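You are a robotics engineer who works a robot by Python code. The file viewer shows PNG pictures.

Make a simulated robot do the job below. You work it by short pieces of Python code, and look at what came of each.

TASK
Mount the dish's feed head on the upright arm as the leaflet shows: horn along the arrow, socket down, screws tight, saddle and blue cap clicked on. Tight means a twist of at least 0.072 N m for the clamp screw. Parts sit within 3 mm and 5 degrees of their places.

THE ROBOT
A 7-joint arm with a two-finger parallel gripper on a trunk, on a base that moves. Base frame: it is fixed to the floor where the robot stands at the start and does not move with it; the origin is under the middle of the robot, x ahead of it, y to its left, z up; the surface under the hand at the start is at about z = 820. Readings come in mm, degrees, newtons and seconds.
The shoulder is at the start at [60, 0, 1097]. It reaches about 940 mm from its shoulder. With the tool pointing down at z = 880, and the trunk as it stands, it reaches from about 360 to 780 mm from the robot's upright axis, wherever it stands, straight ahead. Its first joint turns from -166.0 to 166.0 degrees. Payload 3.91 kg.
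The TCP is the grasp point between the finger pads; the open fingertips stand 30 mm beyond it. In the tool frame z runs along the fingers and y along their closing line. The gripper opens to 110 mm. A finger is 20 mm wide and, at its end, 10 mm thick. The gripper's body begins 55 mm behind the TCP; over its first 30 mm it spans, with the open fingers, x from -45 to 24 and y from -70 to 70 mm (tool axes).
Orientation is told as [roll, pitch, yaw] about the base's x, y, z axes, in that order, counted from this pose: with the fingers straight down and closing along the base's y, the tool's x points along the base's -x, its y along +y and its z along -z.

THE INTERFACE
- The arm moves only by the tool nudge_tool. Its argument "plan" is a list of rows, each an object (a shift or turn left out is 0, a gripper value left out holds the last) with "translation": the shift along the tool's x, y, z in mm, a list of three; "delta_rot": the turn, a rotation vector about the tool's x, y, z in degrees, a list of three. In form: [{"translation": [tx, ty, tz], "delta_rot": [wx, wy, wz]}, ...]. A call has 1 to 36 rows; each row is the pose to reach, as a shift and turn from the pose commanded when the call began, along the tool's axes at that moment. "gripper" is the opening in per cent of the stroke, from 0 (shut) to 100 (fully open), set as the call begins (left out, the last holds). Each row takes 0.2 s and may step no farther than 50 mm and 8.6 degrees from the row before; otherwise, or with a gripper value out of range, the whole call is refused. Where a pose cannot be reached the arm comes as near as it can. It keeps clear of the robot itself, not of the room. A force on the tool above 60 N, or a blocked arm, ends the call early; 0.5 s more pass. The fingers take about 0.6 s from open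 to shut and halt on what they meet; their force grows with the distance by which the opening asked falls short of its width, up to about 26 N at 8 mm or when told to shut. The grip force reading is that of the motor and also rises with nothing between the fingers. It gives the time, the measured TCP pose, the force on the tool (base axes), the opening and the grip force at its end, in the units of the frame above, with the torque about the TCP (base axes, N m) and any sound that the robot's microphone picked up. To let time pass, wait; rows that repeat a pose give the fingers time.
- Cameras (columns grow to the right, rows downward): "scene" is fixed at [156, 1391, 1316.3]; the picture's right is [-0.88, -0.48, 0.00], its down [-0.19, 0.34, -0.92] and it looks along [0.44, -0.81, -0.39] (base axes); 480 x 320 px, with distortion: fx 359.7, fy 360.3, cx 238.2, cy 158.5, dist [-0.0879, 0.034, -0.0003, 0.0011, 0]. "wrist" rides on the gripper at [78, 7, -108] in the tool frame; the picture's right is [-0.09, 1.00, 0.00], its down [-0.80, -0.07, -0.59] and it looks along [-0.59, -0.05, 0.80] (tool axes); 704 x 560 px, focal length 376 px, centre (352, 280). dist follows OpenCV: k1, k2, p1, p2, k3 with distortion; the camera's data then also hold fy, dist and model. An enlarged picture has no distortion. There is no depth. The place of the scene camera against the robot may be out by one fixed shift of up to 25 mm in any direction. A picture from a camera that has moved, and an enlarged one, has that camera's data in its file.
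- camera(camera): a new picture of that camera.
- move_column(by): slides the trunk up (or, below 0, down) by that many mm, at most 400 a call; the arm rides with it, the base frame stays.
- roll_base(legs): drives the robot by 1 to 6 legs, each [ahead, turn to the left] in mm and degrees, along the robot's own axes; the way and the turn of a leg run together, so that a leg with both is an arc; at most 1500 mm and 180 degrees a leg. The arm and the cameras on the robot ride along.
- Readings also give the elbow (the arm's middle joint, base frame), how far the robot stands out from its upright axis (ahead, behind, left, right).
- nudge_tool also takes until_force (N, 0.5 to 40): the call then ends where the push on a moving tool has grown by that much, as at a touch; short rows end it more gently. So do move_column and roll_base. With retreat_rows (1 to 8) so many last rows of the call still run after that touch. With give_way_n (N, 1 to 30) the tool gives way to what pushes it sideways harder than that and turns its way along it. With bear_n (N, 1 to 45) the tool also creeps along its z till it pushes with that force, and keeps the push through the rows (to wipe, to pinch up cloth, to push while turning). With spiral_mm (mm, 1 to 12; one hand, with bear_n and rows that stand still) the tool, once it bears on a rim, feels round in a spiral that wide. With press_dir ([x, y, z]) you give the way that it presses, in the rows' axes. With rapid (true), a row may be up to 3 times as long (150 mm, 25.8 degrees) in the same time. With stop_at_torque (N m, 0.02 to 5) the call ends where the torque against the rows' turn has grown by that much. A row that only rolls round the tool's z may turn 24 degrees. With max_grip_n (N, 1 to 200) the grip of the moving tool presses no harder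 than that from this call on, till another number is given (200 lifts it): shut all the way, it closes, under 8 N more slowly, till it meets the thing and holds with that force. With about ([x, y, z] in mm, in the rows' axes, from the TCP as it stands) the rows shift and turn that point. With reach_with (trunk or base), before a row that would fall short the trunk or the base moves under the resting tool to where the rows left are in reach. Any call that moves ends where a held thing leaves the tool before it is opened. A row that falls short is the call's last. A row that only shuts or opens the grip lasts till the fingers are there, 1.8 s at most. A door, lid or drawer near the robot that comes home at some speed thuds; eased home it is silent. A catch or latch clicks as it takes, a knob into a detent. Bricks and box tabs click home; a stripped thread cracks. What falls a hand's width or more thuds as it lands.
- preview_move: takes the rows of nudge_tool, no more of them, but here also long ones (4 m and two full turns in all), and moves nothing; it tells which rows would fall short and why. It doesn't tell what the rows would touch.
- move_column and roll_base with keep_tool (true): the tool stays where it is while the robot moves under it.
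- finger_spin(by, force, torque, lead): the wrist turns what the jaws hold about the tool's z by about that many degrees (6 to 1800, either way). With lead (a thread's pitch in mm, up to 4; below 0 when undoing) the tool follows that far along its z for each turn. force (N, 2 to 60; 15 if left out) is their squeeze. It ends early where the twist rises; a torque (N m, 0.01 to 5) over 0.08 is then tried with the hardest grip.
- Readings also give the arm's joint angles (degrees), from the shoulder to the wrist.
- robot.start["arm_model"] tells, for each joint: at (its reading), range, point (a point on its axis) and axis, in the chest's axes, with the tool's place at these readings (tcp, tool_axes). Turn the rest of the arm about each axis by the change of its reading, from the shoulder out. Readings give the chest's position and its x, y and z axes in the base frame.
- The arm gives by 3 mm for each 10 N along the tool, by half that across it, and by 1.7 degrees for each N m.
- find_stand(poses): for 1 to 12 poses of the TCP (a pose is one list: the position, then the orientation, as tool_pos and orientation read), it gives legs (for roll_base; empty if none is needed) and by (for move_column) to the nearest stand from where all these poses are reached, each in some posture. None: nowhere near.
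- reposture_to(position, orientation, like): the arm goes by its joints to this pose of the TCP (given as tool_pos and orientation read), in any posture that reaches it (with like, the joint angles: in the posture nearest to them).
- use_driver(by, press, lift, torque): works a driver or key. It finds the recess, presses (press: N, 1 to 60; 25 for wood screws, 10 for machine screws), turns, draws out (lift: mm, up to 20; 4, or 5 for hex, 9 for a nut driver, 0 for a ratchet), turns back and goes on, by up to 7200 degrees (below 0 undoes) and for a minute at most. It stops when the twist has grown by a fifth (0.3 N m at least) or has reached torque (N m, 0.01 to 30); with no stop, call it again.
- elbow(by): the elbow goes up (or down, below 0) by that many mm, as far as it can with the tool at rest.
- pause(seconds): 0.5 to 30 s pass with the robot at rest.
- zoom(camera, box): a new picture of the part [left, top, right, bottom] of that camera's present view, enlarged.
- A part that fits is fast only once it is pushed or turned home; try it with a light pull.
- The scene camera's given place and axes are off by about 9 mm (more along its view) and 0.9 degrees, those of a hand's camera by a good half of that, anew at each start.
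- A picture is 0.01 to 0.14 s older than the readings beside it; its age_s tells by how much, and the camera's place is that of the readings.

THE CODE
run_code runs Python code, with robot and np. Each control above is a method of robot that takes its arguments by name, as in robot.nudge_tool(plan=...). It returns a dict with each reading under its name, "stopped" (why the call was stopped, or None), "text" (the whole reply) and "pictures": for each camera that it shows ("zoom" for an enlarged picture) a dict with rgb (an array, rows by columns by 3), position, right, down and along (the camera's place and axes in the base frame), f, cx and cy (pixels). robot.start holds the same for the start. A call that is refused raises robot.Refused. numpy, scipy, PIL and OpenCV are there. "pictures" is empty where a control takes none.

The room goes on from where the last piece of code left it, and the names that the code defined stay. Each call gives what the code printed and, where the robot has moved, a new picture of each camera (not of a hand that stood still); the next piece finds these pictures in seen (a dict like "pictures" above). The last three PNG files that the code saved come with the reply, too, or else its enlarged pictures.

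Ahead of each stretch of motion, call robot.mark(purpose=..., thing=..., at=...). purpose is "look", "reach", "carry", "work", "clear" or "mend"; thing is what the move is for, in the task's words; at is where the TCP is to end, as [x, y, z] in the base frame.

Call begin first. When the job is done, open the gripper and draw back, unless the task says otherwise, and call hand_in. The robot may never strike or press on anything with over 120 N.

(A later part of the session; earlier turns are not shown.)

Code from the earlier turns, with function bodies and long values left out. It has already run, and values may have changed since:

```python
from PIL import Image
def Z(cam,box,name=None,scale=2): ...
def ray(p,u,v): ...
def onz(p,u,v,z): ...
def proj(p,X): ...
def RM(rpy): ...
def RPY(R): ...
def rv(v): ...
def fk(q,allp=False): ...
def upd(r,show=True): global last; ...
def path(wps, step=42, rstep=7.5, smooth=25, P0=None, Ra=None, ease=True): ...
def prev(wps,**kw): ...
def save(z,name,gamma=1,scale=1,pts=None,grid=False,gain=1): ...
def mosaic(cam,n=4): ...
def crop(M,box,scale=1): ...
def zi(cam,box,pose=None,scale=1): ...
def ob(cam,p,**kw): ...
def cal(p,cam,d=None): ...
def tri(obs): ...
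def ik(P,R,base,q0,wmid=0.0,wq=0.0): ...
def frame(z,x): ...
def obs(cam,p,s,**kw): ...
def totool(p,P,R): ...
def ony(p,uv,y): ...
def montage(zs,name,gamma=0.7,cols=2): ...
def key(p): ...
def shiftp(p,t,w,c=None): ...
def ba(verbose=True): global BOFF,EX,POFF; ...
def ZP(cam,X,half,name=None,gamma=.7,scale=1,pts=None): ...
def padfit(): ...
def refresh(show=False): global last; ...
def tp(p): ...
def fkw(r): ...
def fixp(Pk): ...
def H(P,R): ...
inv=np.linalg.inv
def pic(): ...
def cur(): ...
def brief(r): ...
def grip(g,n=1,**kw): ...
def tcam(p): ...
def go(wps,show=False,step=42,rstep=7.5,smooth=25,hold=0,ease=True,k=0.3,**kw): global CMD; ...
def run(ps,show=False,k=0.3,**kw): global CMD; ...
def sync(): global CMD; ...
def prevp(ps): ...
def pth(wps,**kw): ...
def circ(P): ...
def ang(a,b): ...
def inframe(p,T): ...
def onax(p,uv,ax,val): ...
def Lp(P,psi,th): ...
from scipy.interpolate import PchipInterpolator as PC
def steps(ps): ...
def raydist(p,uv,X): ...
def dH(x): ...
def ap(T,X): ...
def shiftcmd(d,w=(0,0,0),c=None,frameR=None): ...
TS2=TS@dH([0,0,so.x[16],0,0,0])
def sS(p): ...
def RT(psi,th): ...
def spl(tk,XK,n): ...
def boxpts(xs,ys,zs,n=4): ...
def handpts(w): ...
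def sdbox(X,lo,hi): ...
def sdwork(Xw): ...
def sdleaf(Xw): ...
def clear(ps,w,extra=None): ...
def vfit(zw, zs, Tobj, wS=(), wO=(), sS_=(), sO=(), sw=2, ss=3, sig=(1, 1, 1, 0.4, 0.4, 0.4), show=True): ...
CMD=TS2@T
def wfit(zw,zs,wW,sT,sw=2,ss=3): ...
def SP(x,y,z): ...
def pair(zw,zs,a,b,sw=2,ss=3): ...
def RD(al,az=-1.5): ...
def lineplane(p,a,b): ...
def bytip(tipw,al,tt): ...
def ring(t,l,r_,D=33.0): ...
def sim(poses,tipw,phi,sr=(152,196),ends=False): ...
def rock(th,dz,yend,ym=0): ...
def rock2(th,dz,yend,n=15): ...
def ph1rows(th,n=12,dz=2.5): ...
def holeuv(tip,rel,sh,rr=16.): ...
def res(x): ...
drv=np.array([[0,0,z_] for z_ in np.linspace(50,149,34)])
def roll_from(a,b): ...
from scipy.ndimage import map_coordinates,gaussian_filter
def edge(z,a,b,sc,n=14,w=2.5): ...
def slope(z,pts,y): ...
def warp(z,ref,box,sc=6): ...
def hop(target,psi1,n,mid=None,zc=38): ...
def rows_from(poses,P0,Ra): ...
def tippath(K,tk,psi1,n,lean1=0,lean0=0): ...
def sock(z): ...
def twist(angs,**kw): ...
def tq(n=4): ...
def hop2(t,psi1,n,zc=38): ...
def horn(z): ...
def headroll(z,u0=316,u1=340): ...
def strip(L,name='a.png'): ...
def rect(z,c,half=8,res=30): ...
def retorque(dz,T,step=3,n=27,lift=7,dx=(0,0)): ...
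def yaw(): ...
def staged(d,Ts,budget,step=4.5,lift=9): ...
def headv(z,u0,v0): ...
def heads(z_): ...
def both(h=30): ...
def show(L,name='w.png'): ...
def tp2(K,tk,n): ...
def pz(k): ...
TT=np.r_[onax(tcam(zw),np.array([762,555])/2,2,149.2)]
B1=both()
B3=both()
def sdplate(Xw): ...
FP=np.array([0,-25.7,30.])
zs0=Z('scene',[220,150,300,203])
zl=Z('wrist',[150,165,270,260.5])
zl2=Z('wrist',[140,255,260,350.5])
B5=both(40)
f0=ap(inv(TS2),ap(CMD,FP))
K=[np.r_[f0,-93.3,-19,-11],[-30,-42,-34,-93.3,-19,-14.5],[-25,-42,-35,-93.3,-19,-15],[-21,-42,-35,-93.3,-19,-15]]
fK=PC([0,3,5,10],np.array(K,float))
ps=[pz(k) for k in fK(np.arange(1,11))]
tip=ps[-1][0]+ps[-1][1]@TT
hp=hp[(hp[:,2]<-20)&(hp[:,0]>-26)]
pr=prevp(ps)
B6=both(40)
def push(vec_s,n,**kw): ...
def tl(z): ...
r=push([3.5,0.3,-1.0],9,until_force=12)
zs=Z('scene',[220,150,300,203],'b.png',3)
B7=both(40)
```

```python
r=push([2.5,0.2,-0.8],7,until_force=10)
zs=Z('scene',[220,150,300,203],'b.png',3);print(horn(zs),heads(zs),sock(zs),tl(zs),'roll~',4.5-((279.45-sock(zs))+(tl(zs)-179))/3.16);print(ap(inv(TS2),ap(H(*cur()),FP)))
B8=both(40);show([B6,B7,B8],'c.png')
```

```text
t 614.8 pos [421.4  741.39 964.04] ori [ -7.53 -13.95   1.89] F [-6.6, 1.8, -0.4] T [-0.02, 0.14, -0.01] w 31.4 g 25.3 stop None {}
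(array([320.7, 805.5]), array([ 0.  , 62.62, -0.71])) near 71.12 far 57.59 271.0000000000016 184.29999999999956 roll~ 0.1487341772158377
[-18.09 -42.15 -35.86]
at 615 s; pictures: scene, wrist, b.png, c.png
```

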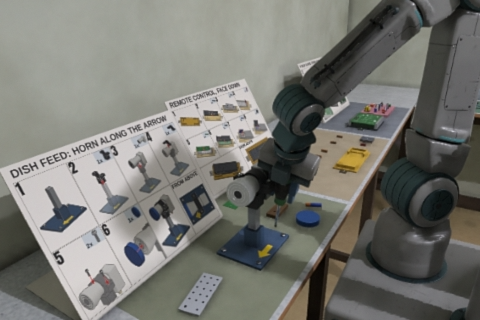

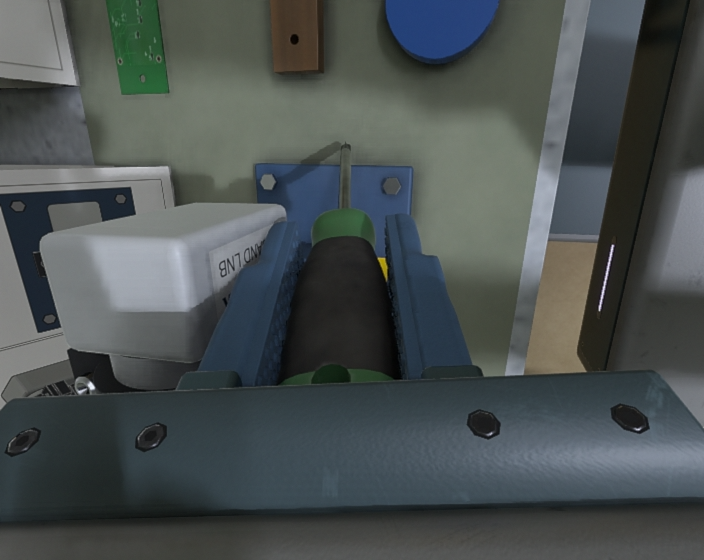

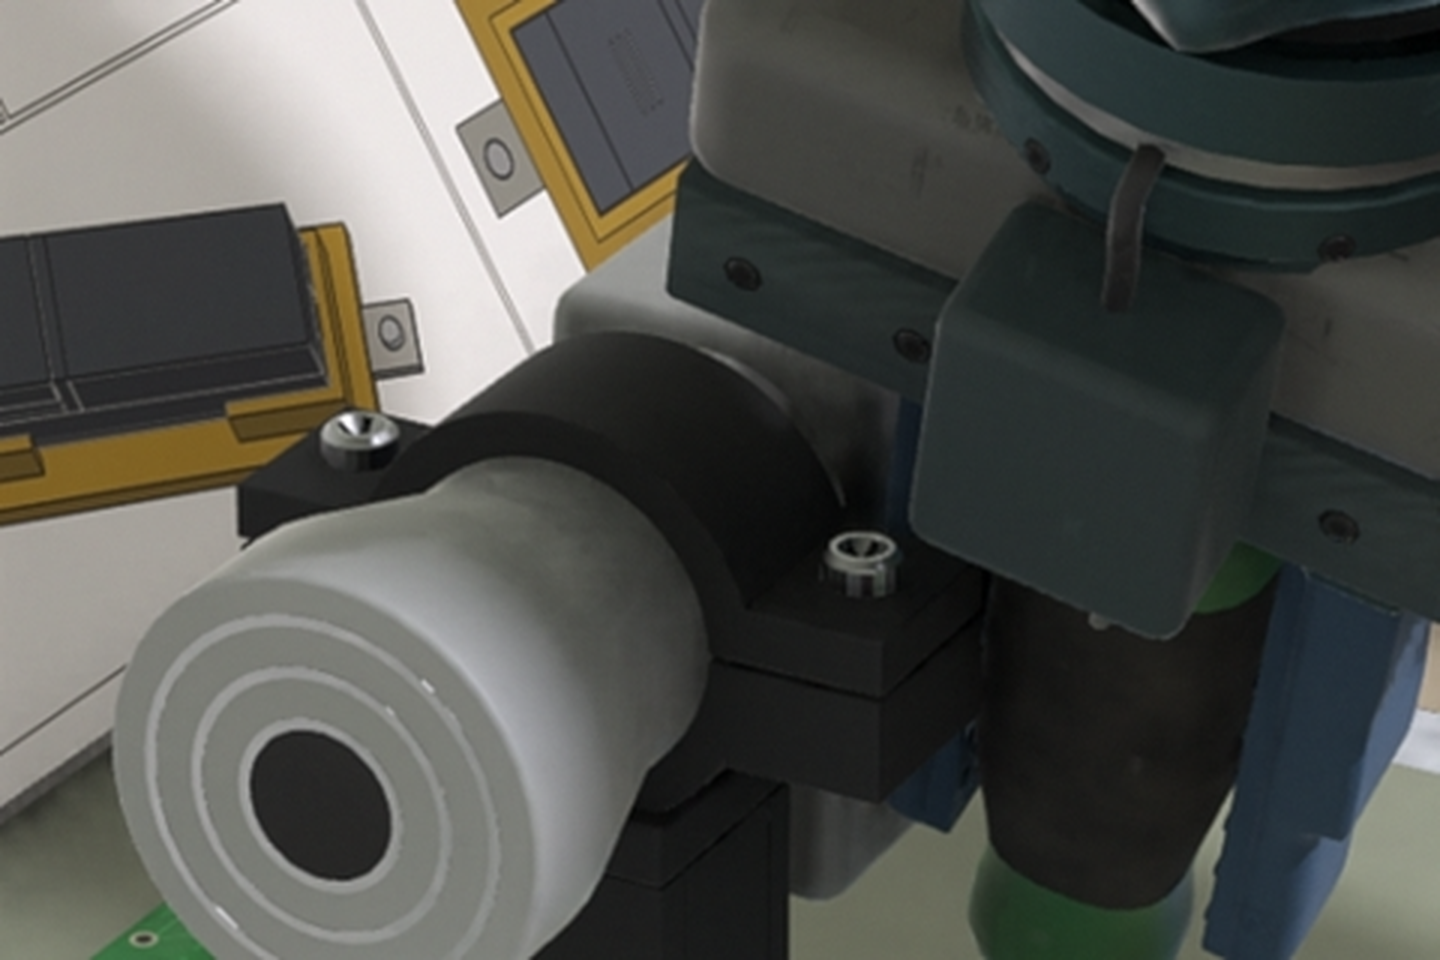

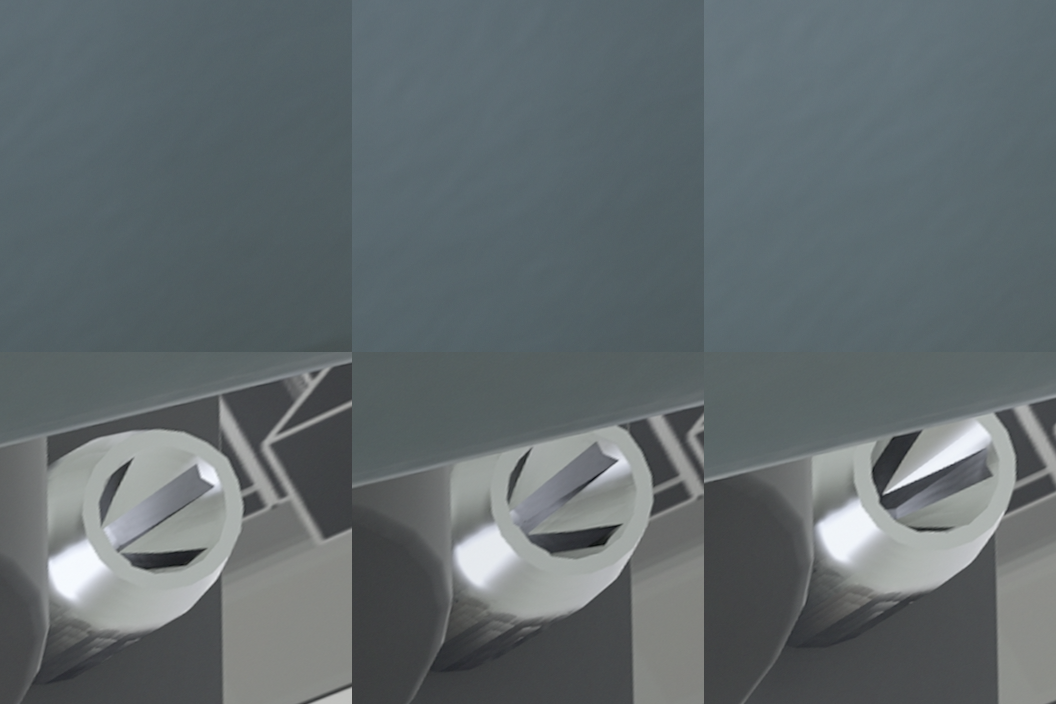

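```python
zsA=zs;sync();f0=ap(inv(TS2),ap(CMD,TT));print(f0)
def tp3(K,tk,n):
    f=PC(tk,np.array(K,float));out=[]
    for k in f(np.linspace(tk[0],tk[-1],n+1)[1:]):
        R_=rv(TS2[:3,0]*k[4])@rv(TS2[:3,1]*k[5])@RT(k[3],90);out.append((ap(TS2,k[:3])-R_@TT,R_))
    return out
K=[np.r_[f0,-93.3,-19,-15],np.r_[f0+[-14,0,6],-93.3,-19,-15],[-36,-80,-70,-98,-14,-10],[-36,-52,15,-122,-7,-5],[-12,-25,44,-146,-2,-1],[24,-4,40,-162,0,0],[33,0,24,-165,0,0],[33,0,17,-165,0,0]]
ps=tp3(K,[0,2,6,10,13.5,17,19.5,21],21);print(steps(ps))
hp=handpts(31.5);hp=np.vstack([hp[hp[:,0]>-26],boxpts((-48,-25),(-10,25),(-95,-57)),drv]);print([sdwork(p+hp@r_.T).min().round(1).item() for p,r_ in ps]);pr=prevp(ps)
```

```text
[ -10.78  -81.13 -150.79]
(np.float64(26.060954788603905), np.float64(7.780771192698935))
[4.5, 9.5, 12.5, 14.0, 12.8, 22.7, 23.7, 19.4, 15.9, 15.7, 12.6, 12.1, 17.2, 18.3, 20.1, 21.0, 19.3, 15.9, 12.5, 11.2, 11.2]
21 every row is in reach
at 615 s; pictures: scene, wrist
```

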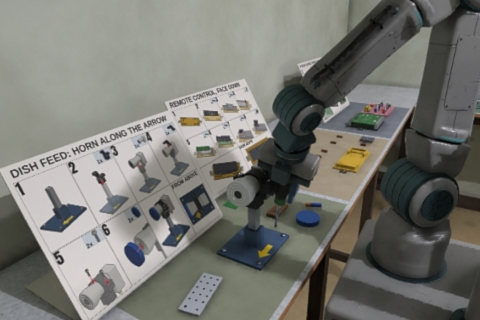

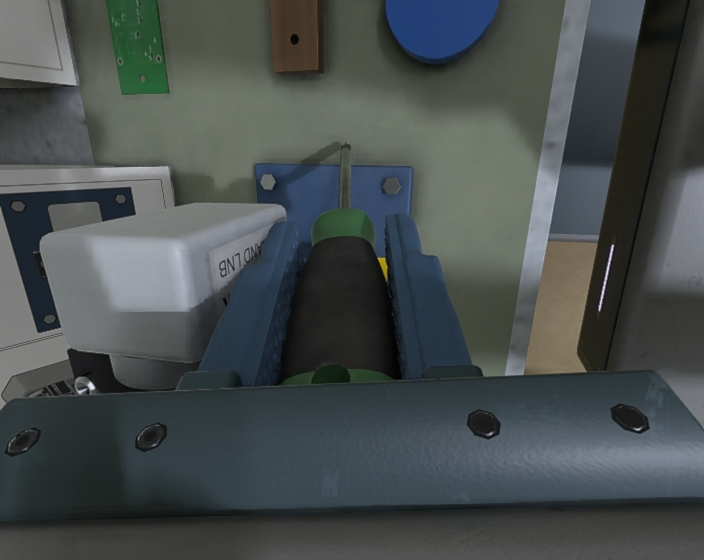

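```python
robot.mark(purpose='reach',thing='clamp screw',at=[float(v) for v in ps[-1][0]])
r=run(ps)
zw=ZP('wrist',ap(H(*cur()),TT),30,'a.png',scale=2)
zs=Z('scene',[220,150,300,203],'b.png',3);print(headroll(zs),horn(zs),heads(zs))
B9=both();show([B1,B3,B9],'c.png');print(yaw())
```

```text
t 620.1 pos [ 508.42  774.2  1145.09] ori [ 11.9   -0.32 -74.15] F [0.3, -0.5, -0.3] T [0.0, 0.01, -0.03] w 31.4 g 25.3 stop None {}
  q [-26.8, -4.6, -6.5, 102.1, -0.7, 82.5, 3.0] elbow [173.9, 663.4, 1356.3] chest z 975.6
roll -4.37  slide 1.57 (array([317.4, 805.3]), array([ 0.  , 63.27, -0.38])) near 71.07 far 57.56
-164.4886060927527
at 620 s; pictures: scene, wrist, a.png, b.png, c.png
```

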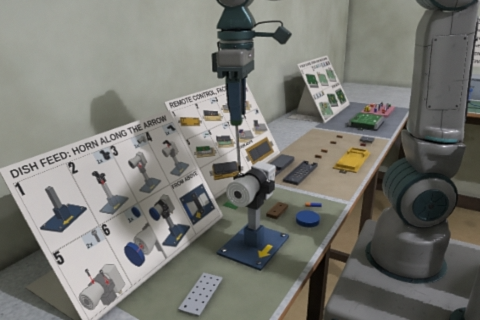

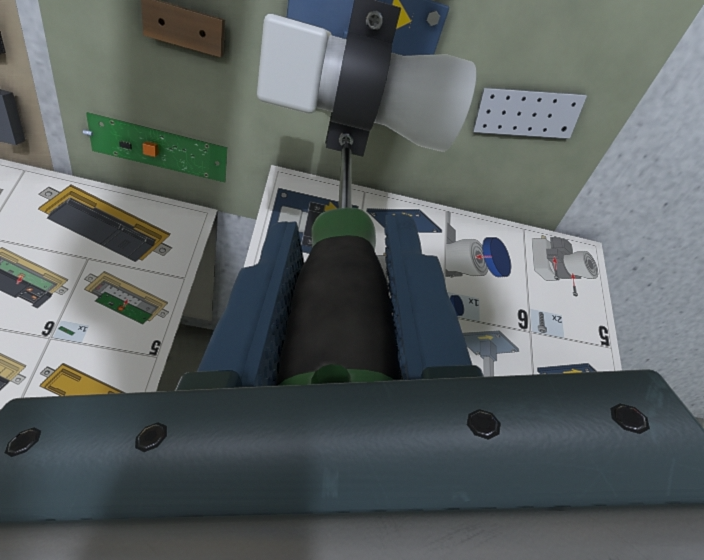

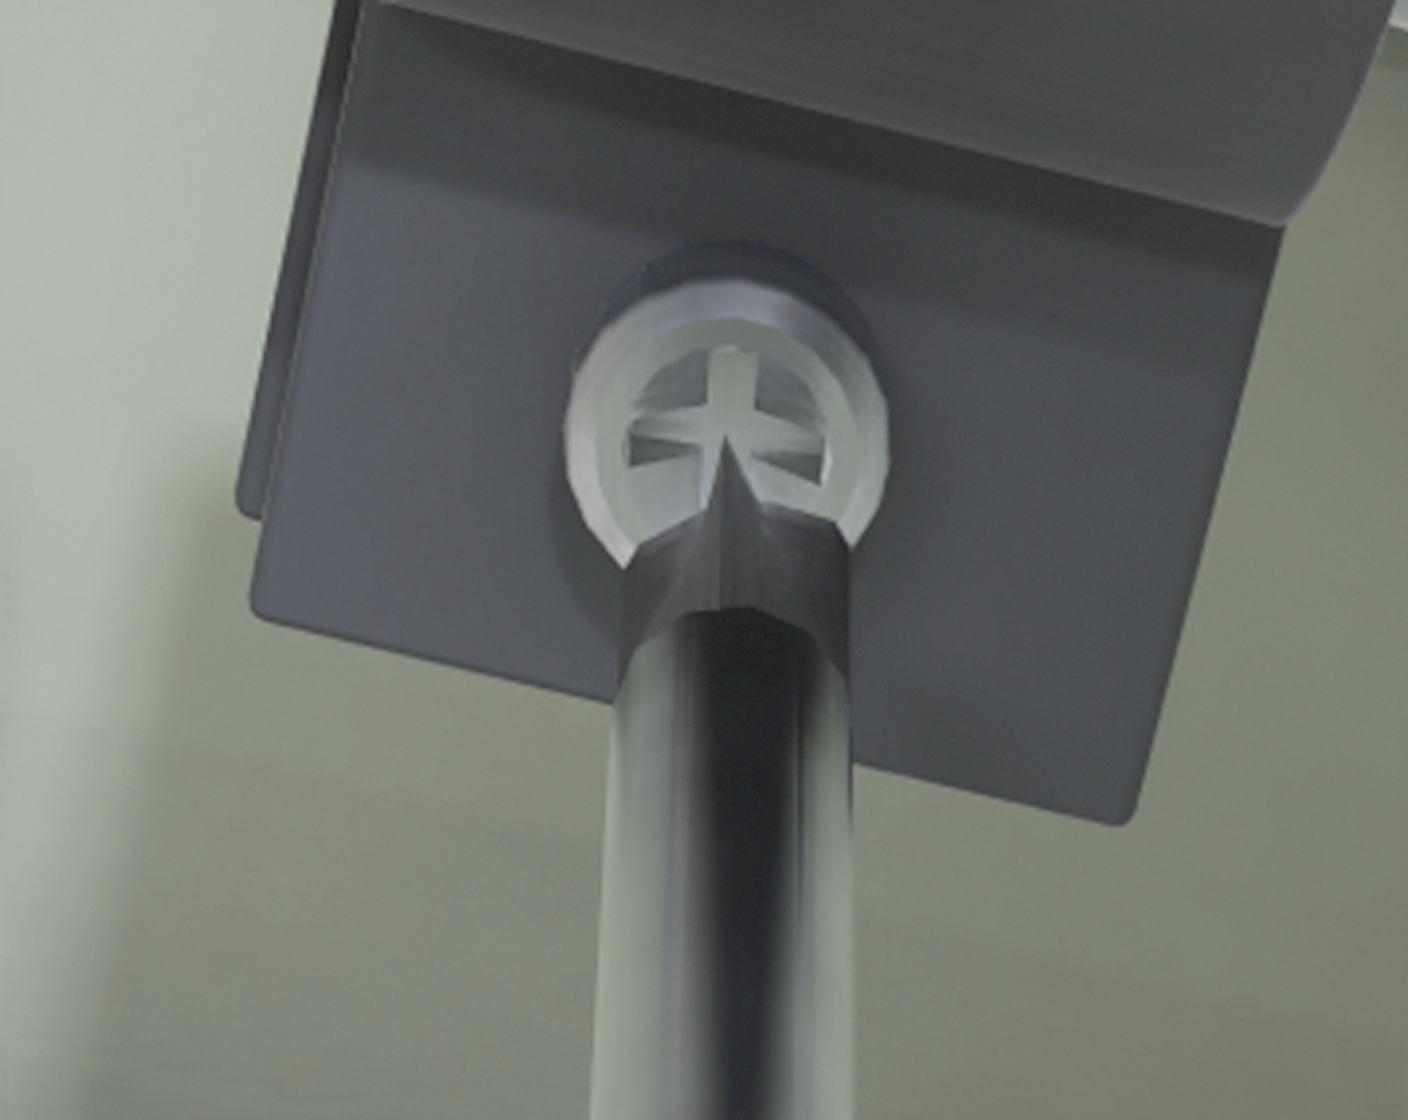

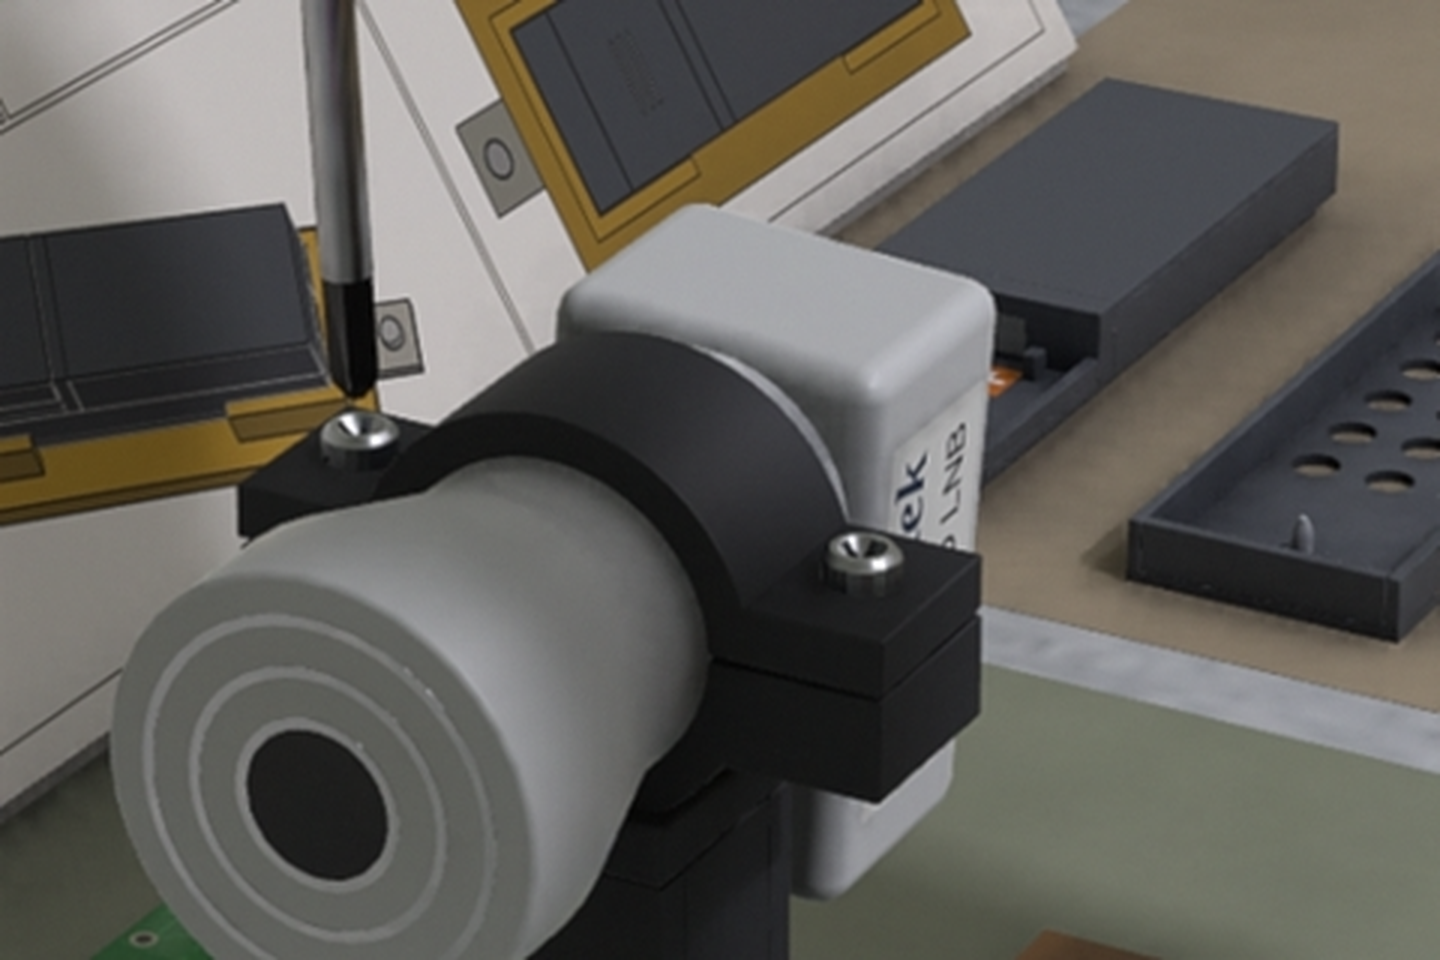

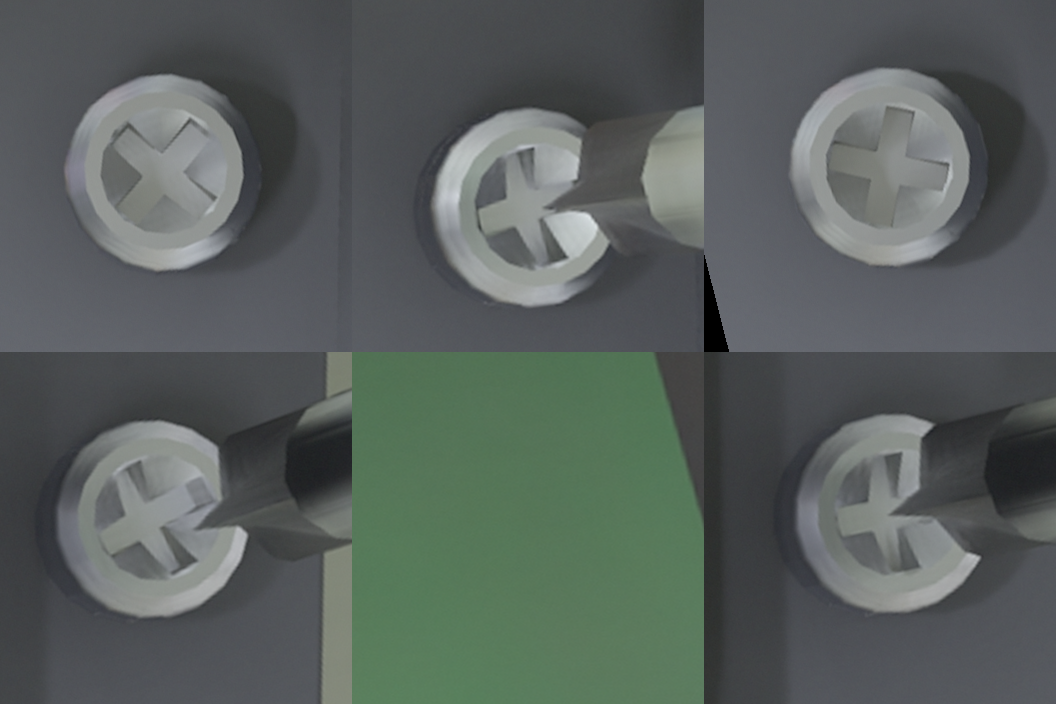

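```python
sync();f0=ap(inv(TS2),ap(CMD,TT));FP=np.array([10,21,30.])
P_,R_=pz([30,-41,-37,-183.3,-18,10]);t1=ap(inv(TS2),P_+R_@TT);print(t1,P_+R_@TT,sdplate(P_+drv@R_.T).min())
K=[np.r_[f0,yaw(),0,0],[40,-8,24,-167,0,0],[46,-40,10,-172,-4,2],[40,-78,-65,-180,-13,7],np.r_[t1+[8,0,14],-183.3,-18,10],np.r_[t1,-183.3,-18,10]]
ps=tp3(K,[0,2,4.5,8,12,15],15);print(steps(ps))
print([sdwork(p+hp@r_.T).min().round(1).item() for p,r_ in ps]);clear(ps,31.5,drv);pr=prevp(ps)
P2,R2=pz([18,-41,-37,-183.3,-18,10]);print(P2+R2@TT,sdwork(P2+hp[hp[:,2]<-20]@R2.T).min())
```

```text
[  19.37  -99.51 -143.29] [487.55 672.85 835.38] 25.52620375863938
(np.float64(27.51380316384856), np.float64(4.2712130570480396))
[15.9, 18.5, 21.2, 23.0, 23.3, 22.0, 22.0, 24.3, 20.9, 19.9, 16.3, 9.9, 9.6, 8.3, 6.6]
clearance work/leaflet/table [  6.62 105.13  15.05] [14 10 14]
15 every row is in reach
[475.57 673.53 835.38] 6.557402612203462
at 620 s; pictures: scene, wrist
```

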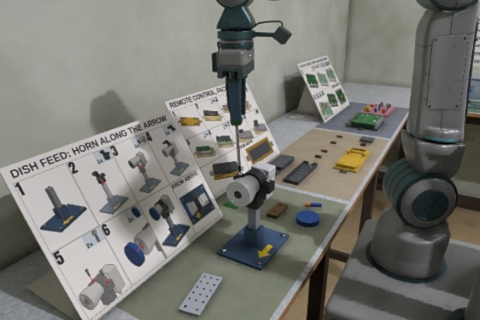

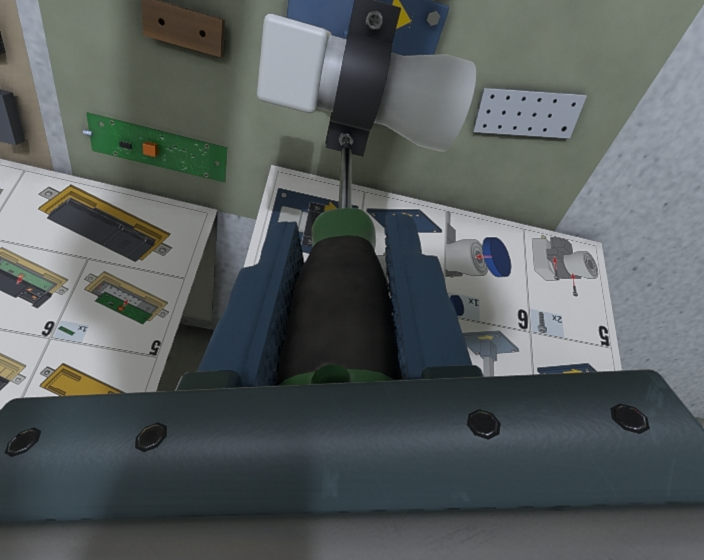

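```python
P_,R_=pz([30,-42,-37,-183.3,-16,10]);t1=ap(inv(TS2),P_+R_@TT)
K=[np.r_[f0,yaw(),0,0],[40,-8,24,-167,0,0],[46,-40,10,-172,-4,2],[40,-76,-65,-180,-12,7],np.r_[t1+[8,0,14],-183.3,-16,10],np.r_[t1,-183.3,-16,10]]
ps=tp3(K,[0,2,4.5,8,12,15],15);a=clear(ps,31.5,drv);assert a[:,0].min()>6 and a[:,2].min()>8
robot.mark(purpose='mend',thing='feed head',at=[float(v) for v in pz([22,-42,-37,-183.3,-16,10])[0]])
r=run(ps)
zs=Z('scene',[220,150,300,203],'b.png',3);print(headroll(zs),horn(zs),heads(zs),tl(zs));print(ap(inv(TS2),ap(H(*cur()),FP)))
zw=ZP('wrist',SP(22,-42,-30),70,'a.png',scale=1)
```

```text
clearance work/leaflet/table [  8.   103.87  13.14] [14 10 14]
t 623.5 pos [513.48 716.23 972.46] ori [  1.99 -15.8  -92.97] F [0.5, -0.6, -0.8] T [0.02, -0.01, -0.02] w 31.4 g 25.3 stop None {}
  q [-24.2, 9.1, -7.8, 117.5, -11.3, 68.2, 24.7] elbow [255.6, 698.5, 1346.9] chest z 975.6
roll -4.35  slide 1.57 (array([317.3, 805.2]), array([ 0.  , 63.29, -0.36])) near 71.07 far 57.58 186.39999999999944
[ 27.78 -42.06 -38.7 ]
at 623 s; pictures: scene, wrist, b.png, a.png
```

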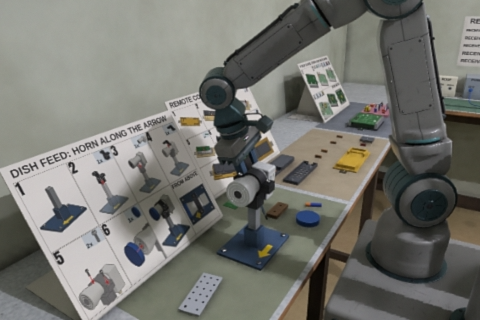

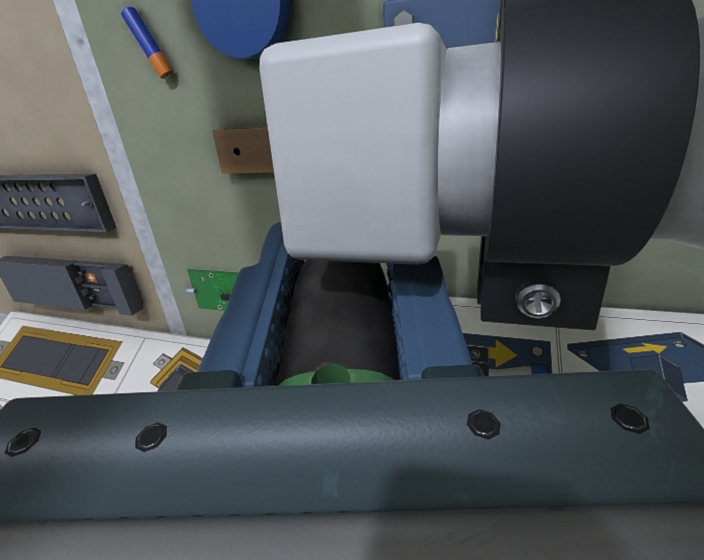

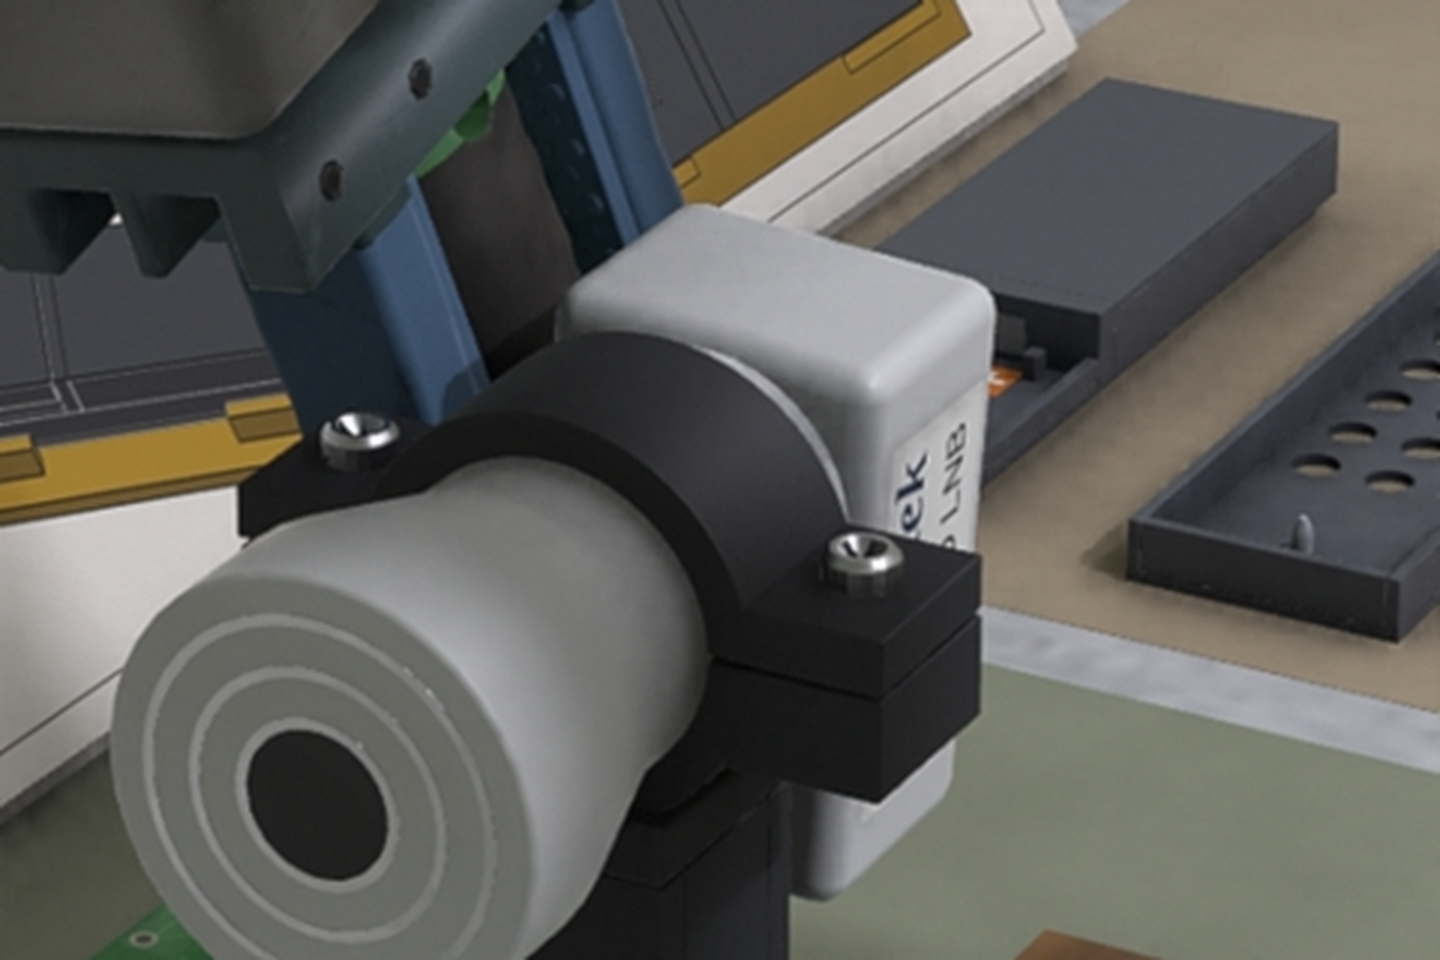

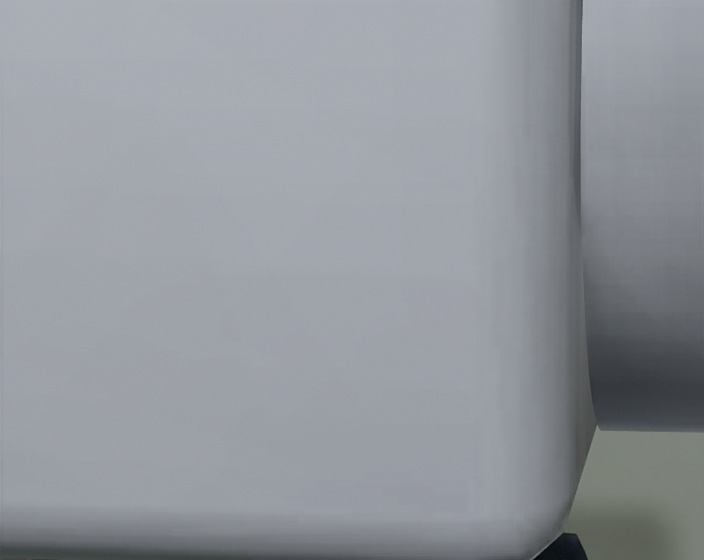

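```python
def rollv(z): return float(headroll(z).split()[1])
Rk=cur()[1].T@TS2[:3,:3];tot=0;ro=-4.35
def step_(v,n):
    v=Rk@np.array(v,float);return upd(robot.nudge_tool(plan=[dict(translation=[float(x) for x in v*i/n]) for i in range(1,n+1)]),False)
for i in range(12):
    s=4.0 if i==0 else (1.5 if ro<-3.2 else 0.8)
    r=step_([-s,0,-.1*s],max(2,int(s*1.5)));tot+=s
    zs=Z('scene',[220,150,300,203]);ro=rollv(zs);print(i,tot,r['t'],r['force'],ro)
    if ro>-0.9 or abs(r['force'][0])>18 or tot>14: break
r=step_([9,0,4],2);brief(r);sync()
zs=Z('scene',[220,150,300,203],'b.png',3);print(headroll(zs),horn(zs),heads(zs))
B10=both(40);show([B9,B10],'c.png')
```

```text
0 4.0 625.0 [2.6, -0.4, -2.6] -4.29
1 5.5 625.5 [4.7, -1.1, -0.5] -4.25
2 7.0 626.0 [5.7, -0.6, -0.7] -4.1
3 8.5 626.8 [7.9, -1.1, -1.0] -3.59
4 10.0 627.3 [10.8, -0.6, -0.4] -3.28
5 11.5 627.8 [9.4, -0.4, -1.8] -2.88
6 12.3 628.3 [10.6, -3.0, -1.7] -2.45
7 13.100000000000001 628.8 [13.0, -1.1, -2.4] -1.86
8 13.900000000000002 629.4 [14.4, -1.2, -4.6] -1.14
9 14.700000000000003 629.9 [12.6, -1.3, -4.8] -0.43
t 631.1 pos [508.82 714.46 976.48] ori [  1.95 -15.75 -92.93] F [-0.5, 1.0, -1.8] T [-0.01, 0.01, -0.02] w 31.4 g 25.3 stop None {}
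roll 0.99  slide 0.07 (array([307.5, 801.6]), array([ 0.  , 65.25,  0.98])) near 71.06 far 57.58
at 631 s; pictures: scene, wrist, b.png, c.png
```

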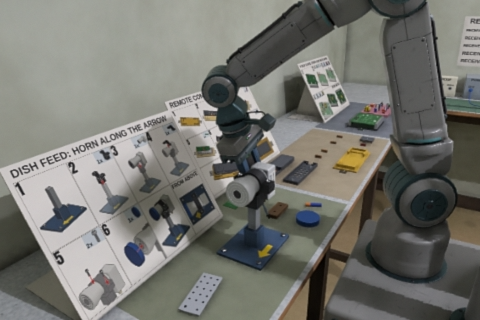

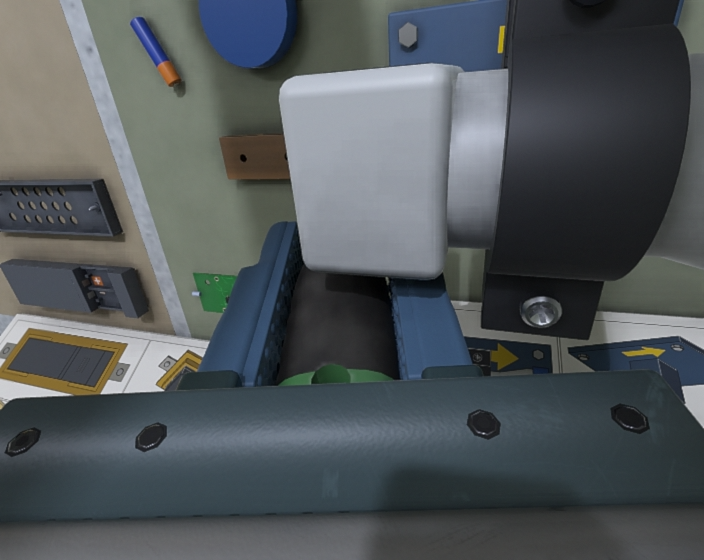

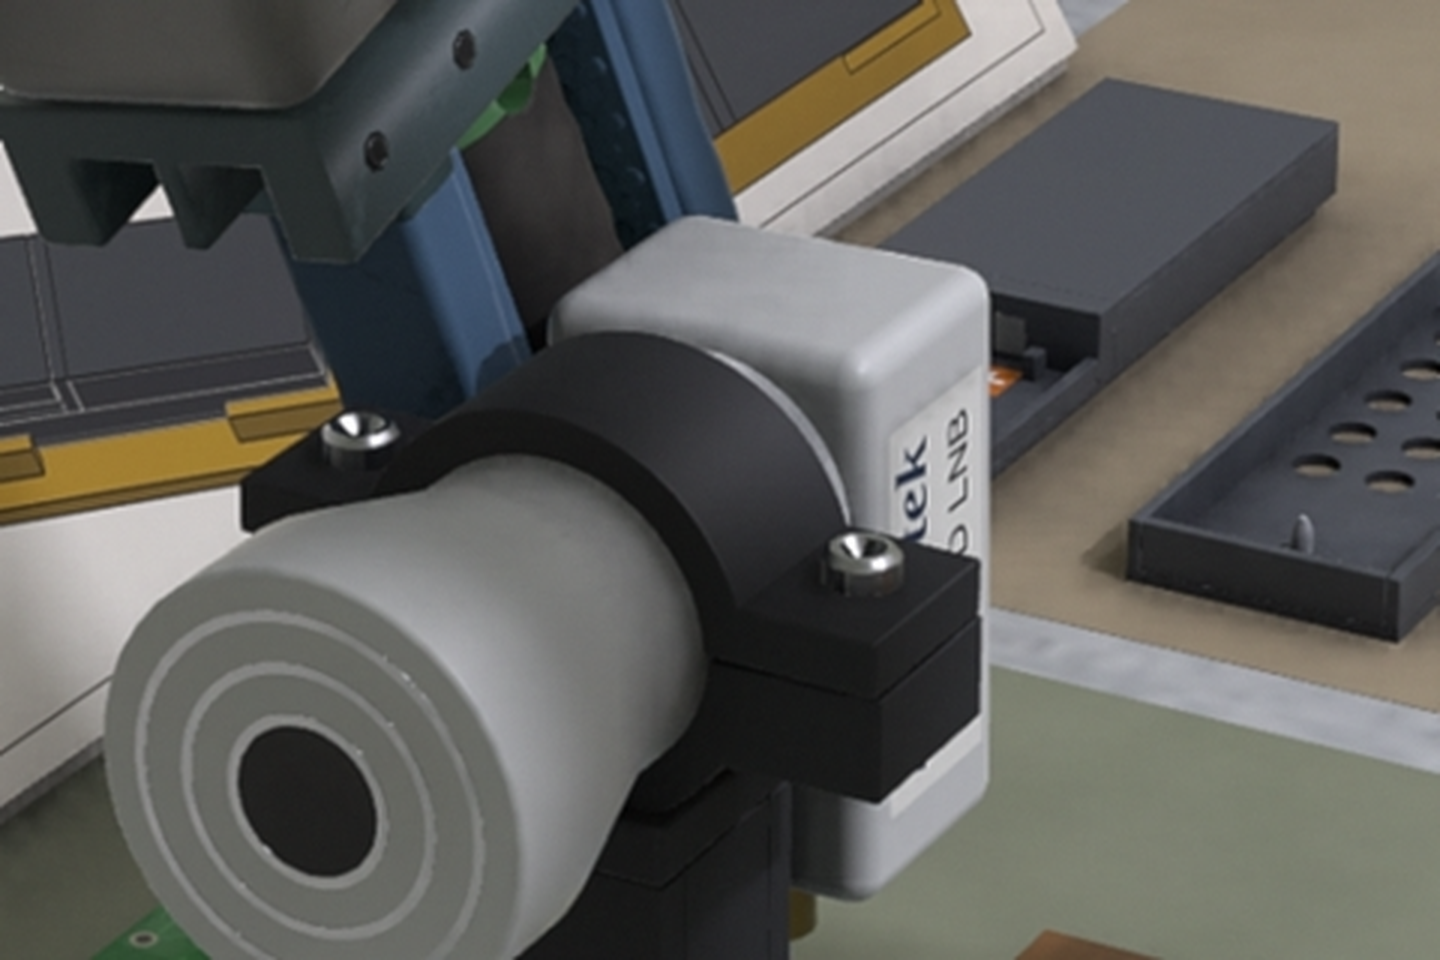

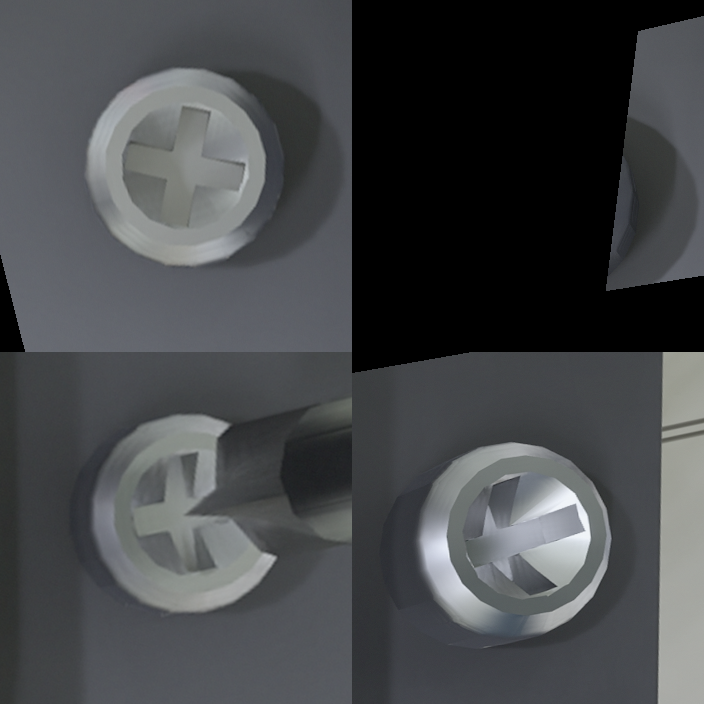

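```python
sync();f0=ap(inv(TS2),ap(CMD,TT))
K=[np.r_[f0,-183.3,-16,10],np.r_[f0+[10,0,14],-183.3,-16,10],[40,-76,-65,-180,-12,7],[46,-40,12,-172,-4,2],[38,-6,26,-164,0,0],[32.7,-.3,17,-163,0,0]]
ps=tp3(K,[0,2,6,9.5,12.5,15],15);a=clear(ps,31.5,drv);print(a[:,0].round(1),steps(ps));pr=prevp(ps);assert 'every row' in pr['text']
robot.mark(purpose='reach',thing='clamp screw',at=[float(v) for v in ps[-1][0]])
r=run(ps)
zw=ZP('wrist',ap(H(*cur()),TT),30,'a.png',scale=2)
zs=Z('scene',[220,150,300,203],'b.png',3);print(headroll(zs),horn(zs),heads(zs))
B11=both();show([B9,B11],'c.png');print(yaw())
```

```text
clearance work/leaflet/table [  6.68 107.69  20.5 ] [0 2 0]
[ 6.7 11.5 15.6 18.6 20.4 23.5 21.4 22.1 23.3 23.  20.6 18.2 15.8 13.  10.9] (np.float64(28.41897811777922), np.float64(4.015475956603757))
15 every row is in reach
t 634.8 pos [ 505.19  774.52 1144.63] ori [ 12.1   -0.09 -73.11] F [0.0, -1.2, -0.1] T [-0.01, 0.0, -0.02] w 31.4 g 25.2 stop None {}
  q [-24.8, -5.1, -4.5, 102.6, -0.5, 82.3, 1.7] elbow [170.5, 662.6, 1359.4] chest z 976.9
roll 1.02  slide 0.07 (array([307.6, 801.9]), array([ 0.  , 65.23,  0.94])) near 71.06 far 57.55
-163.4544785901755
at 635 s; pictures: scene, wrist, a.png, b.png, c.png
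```

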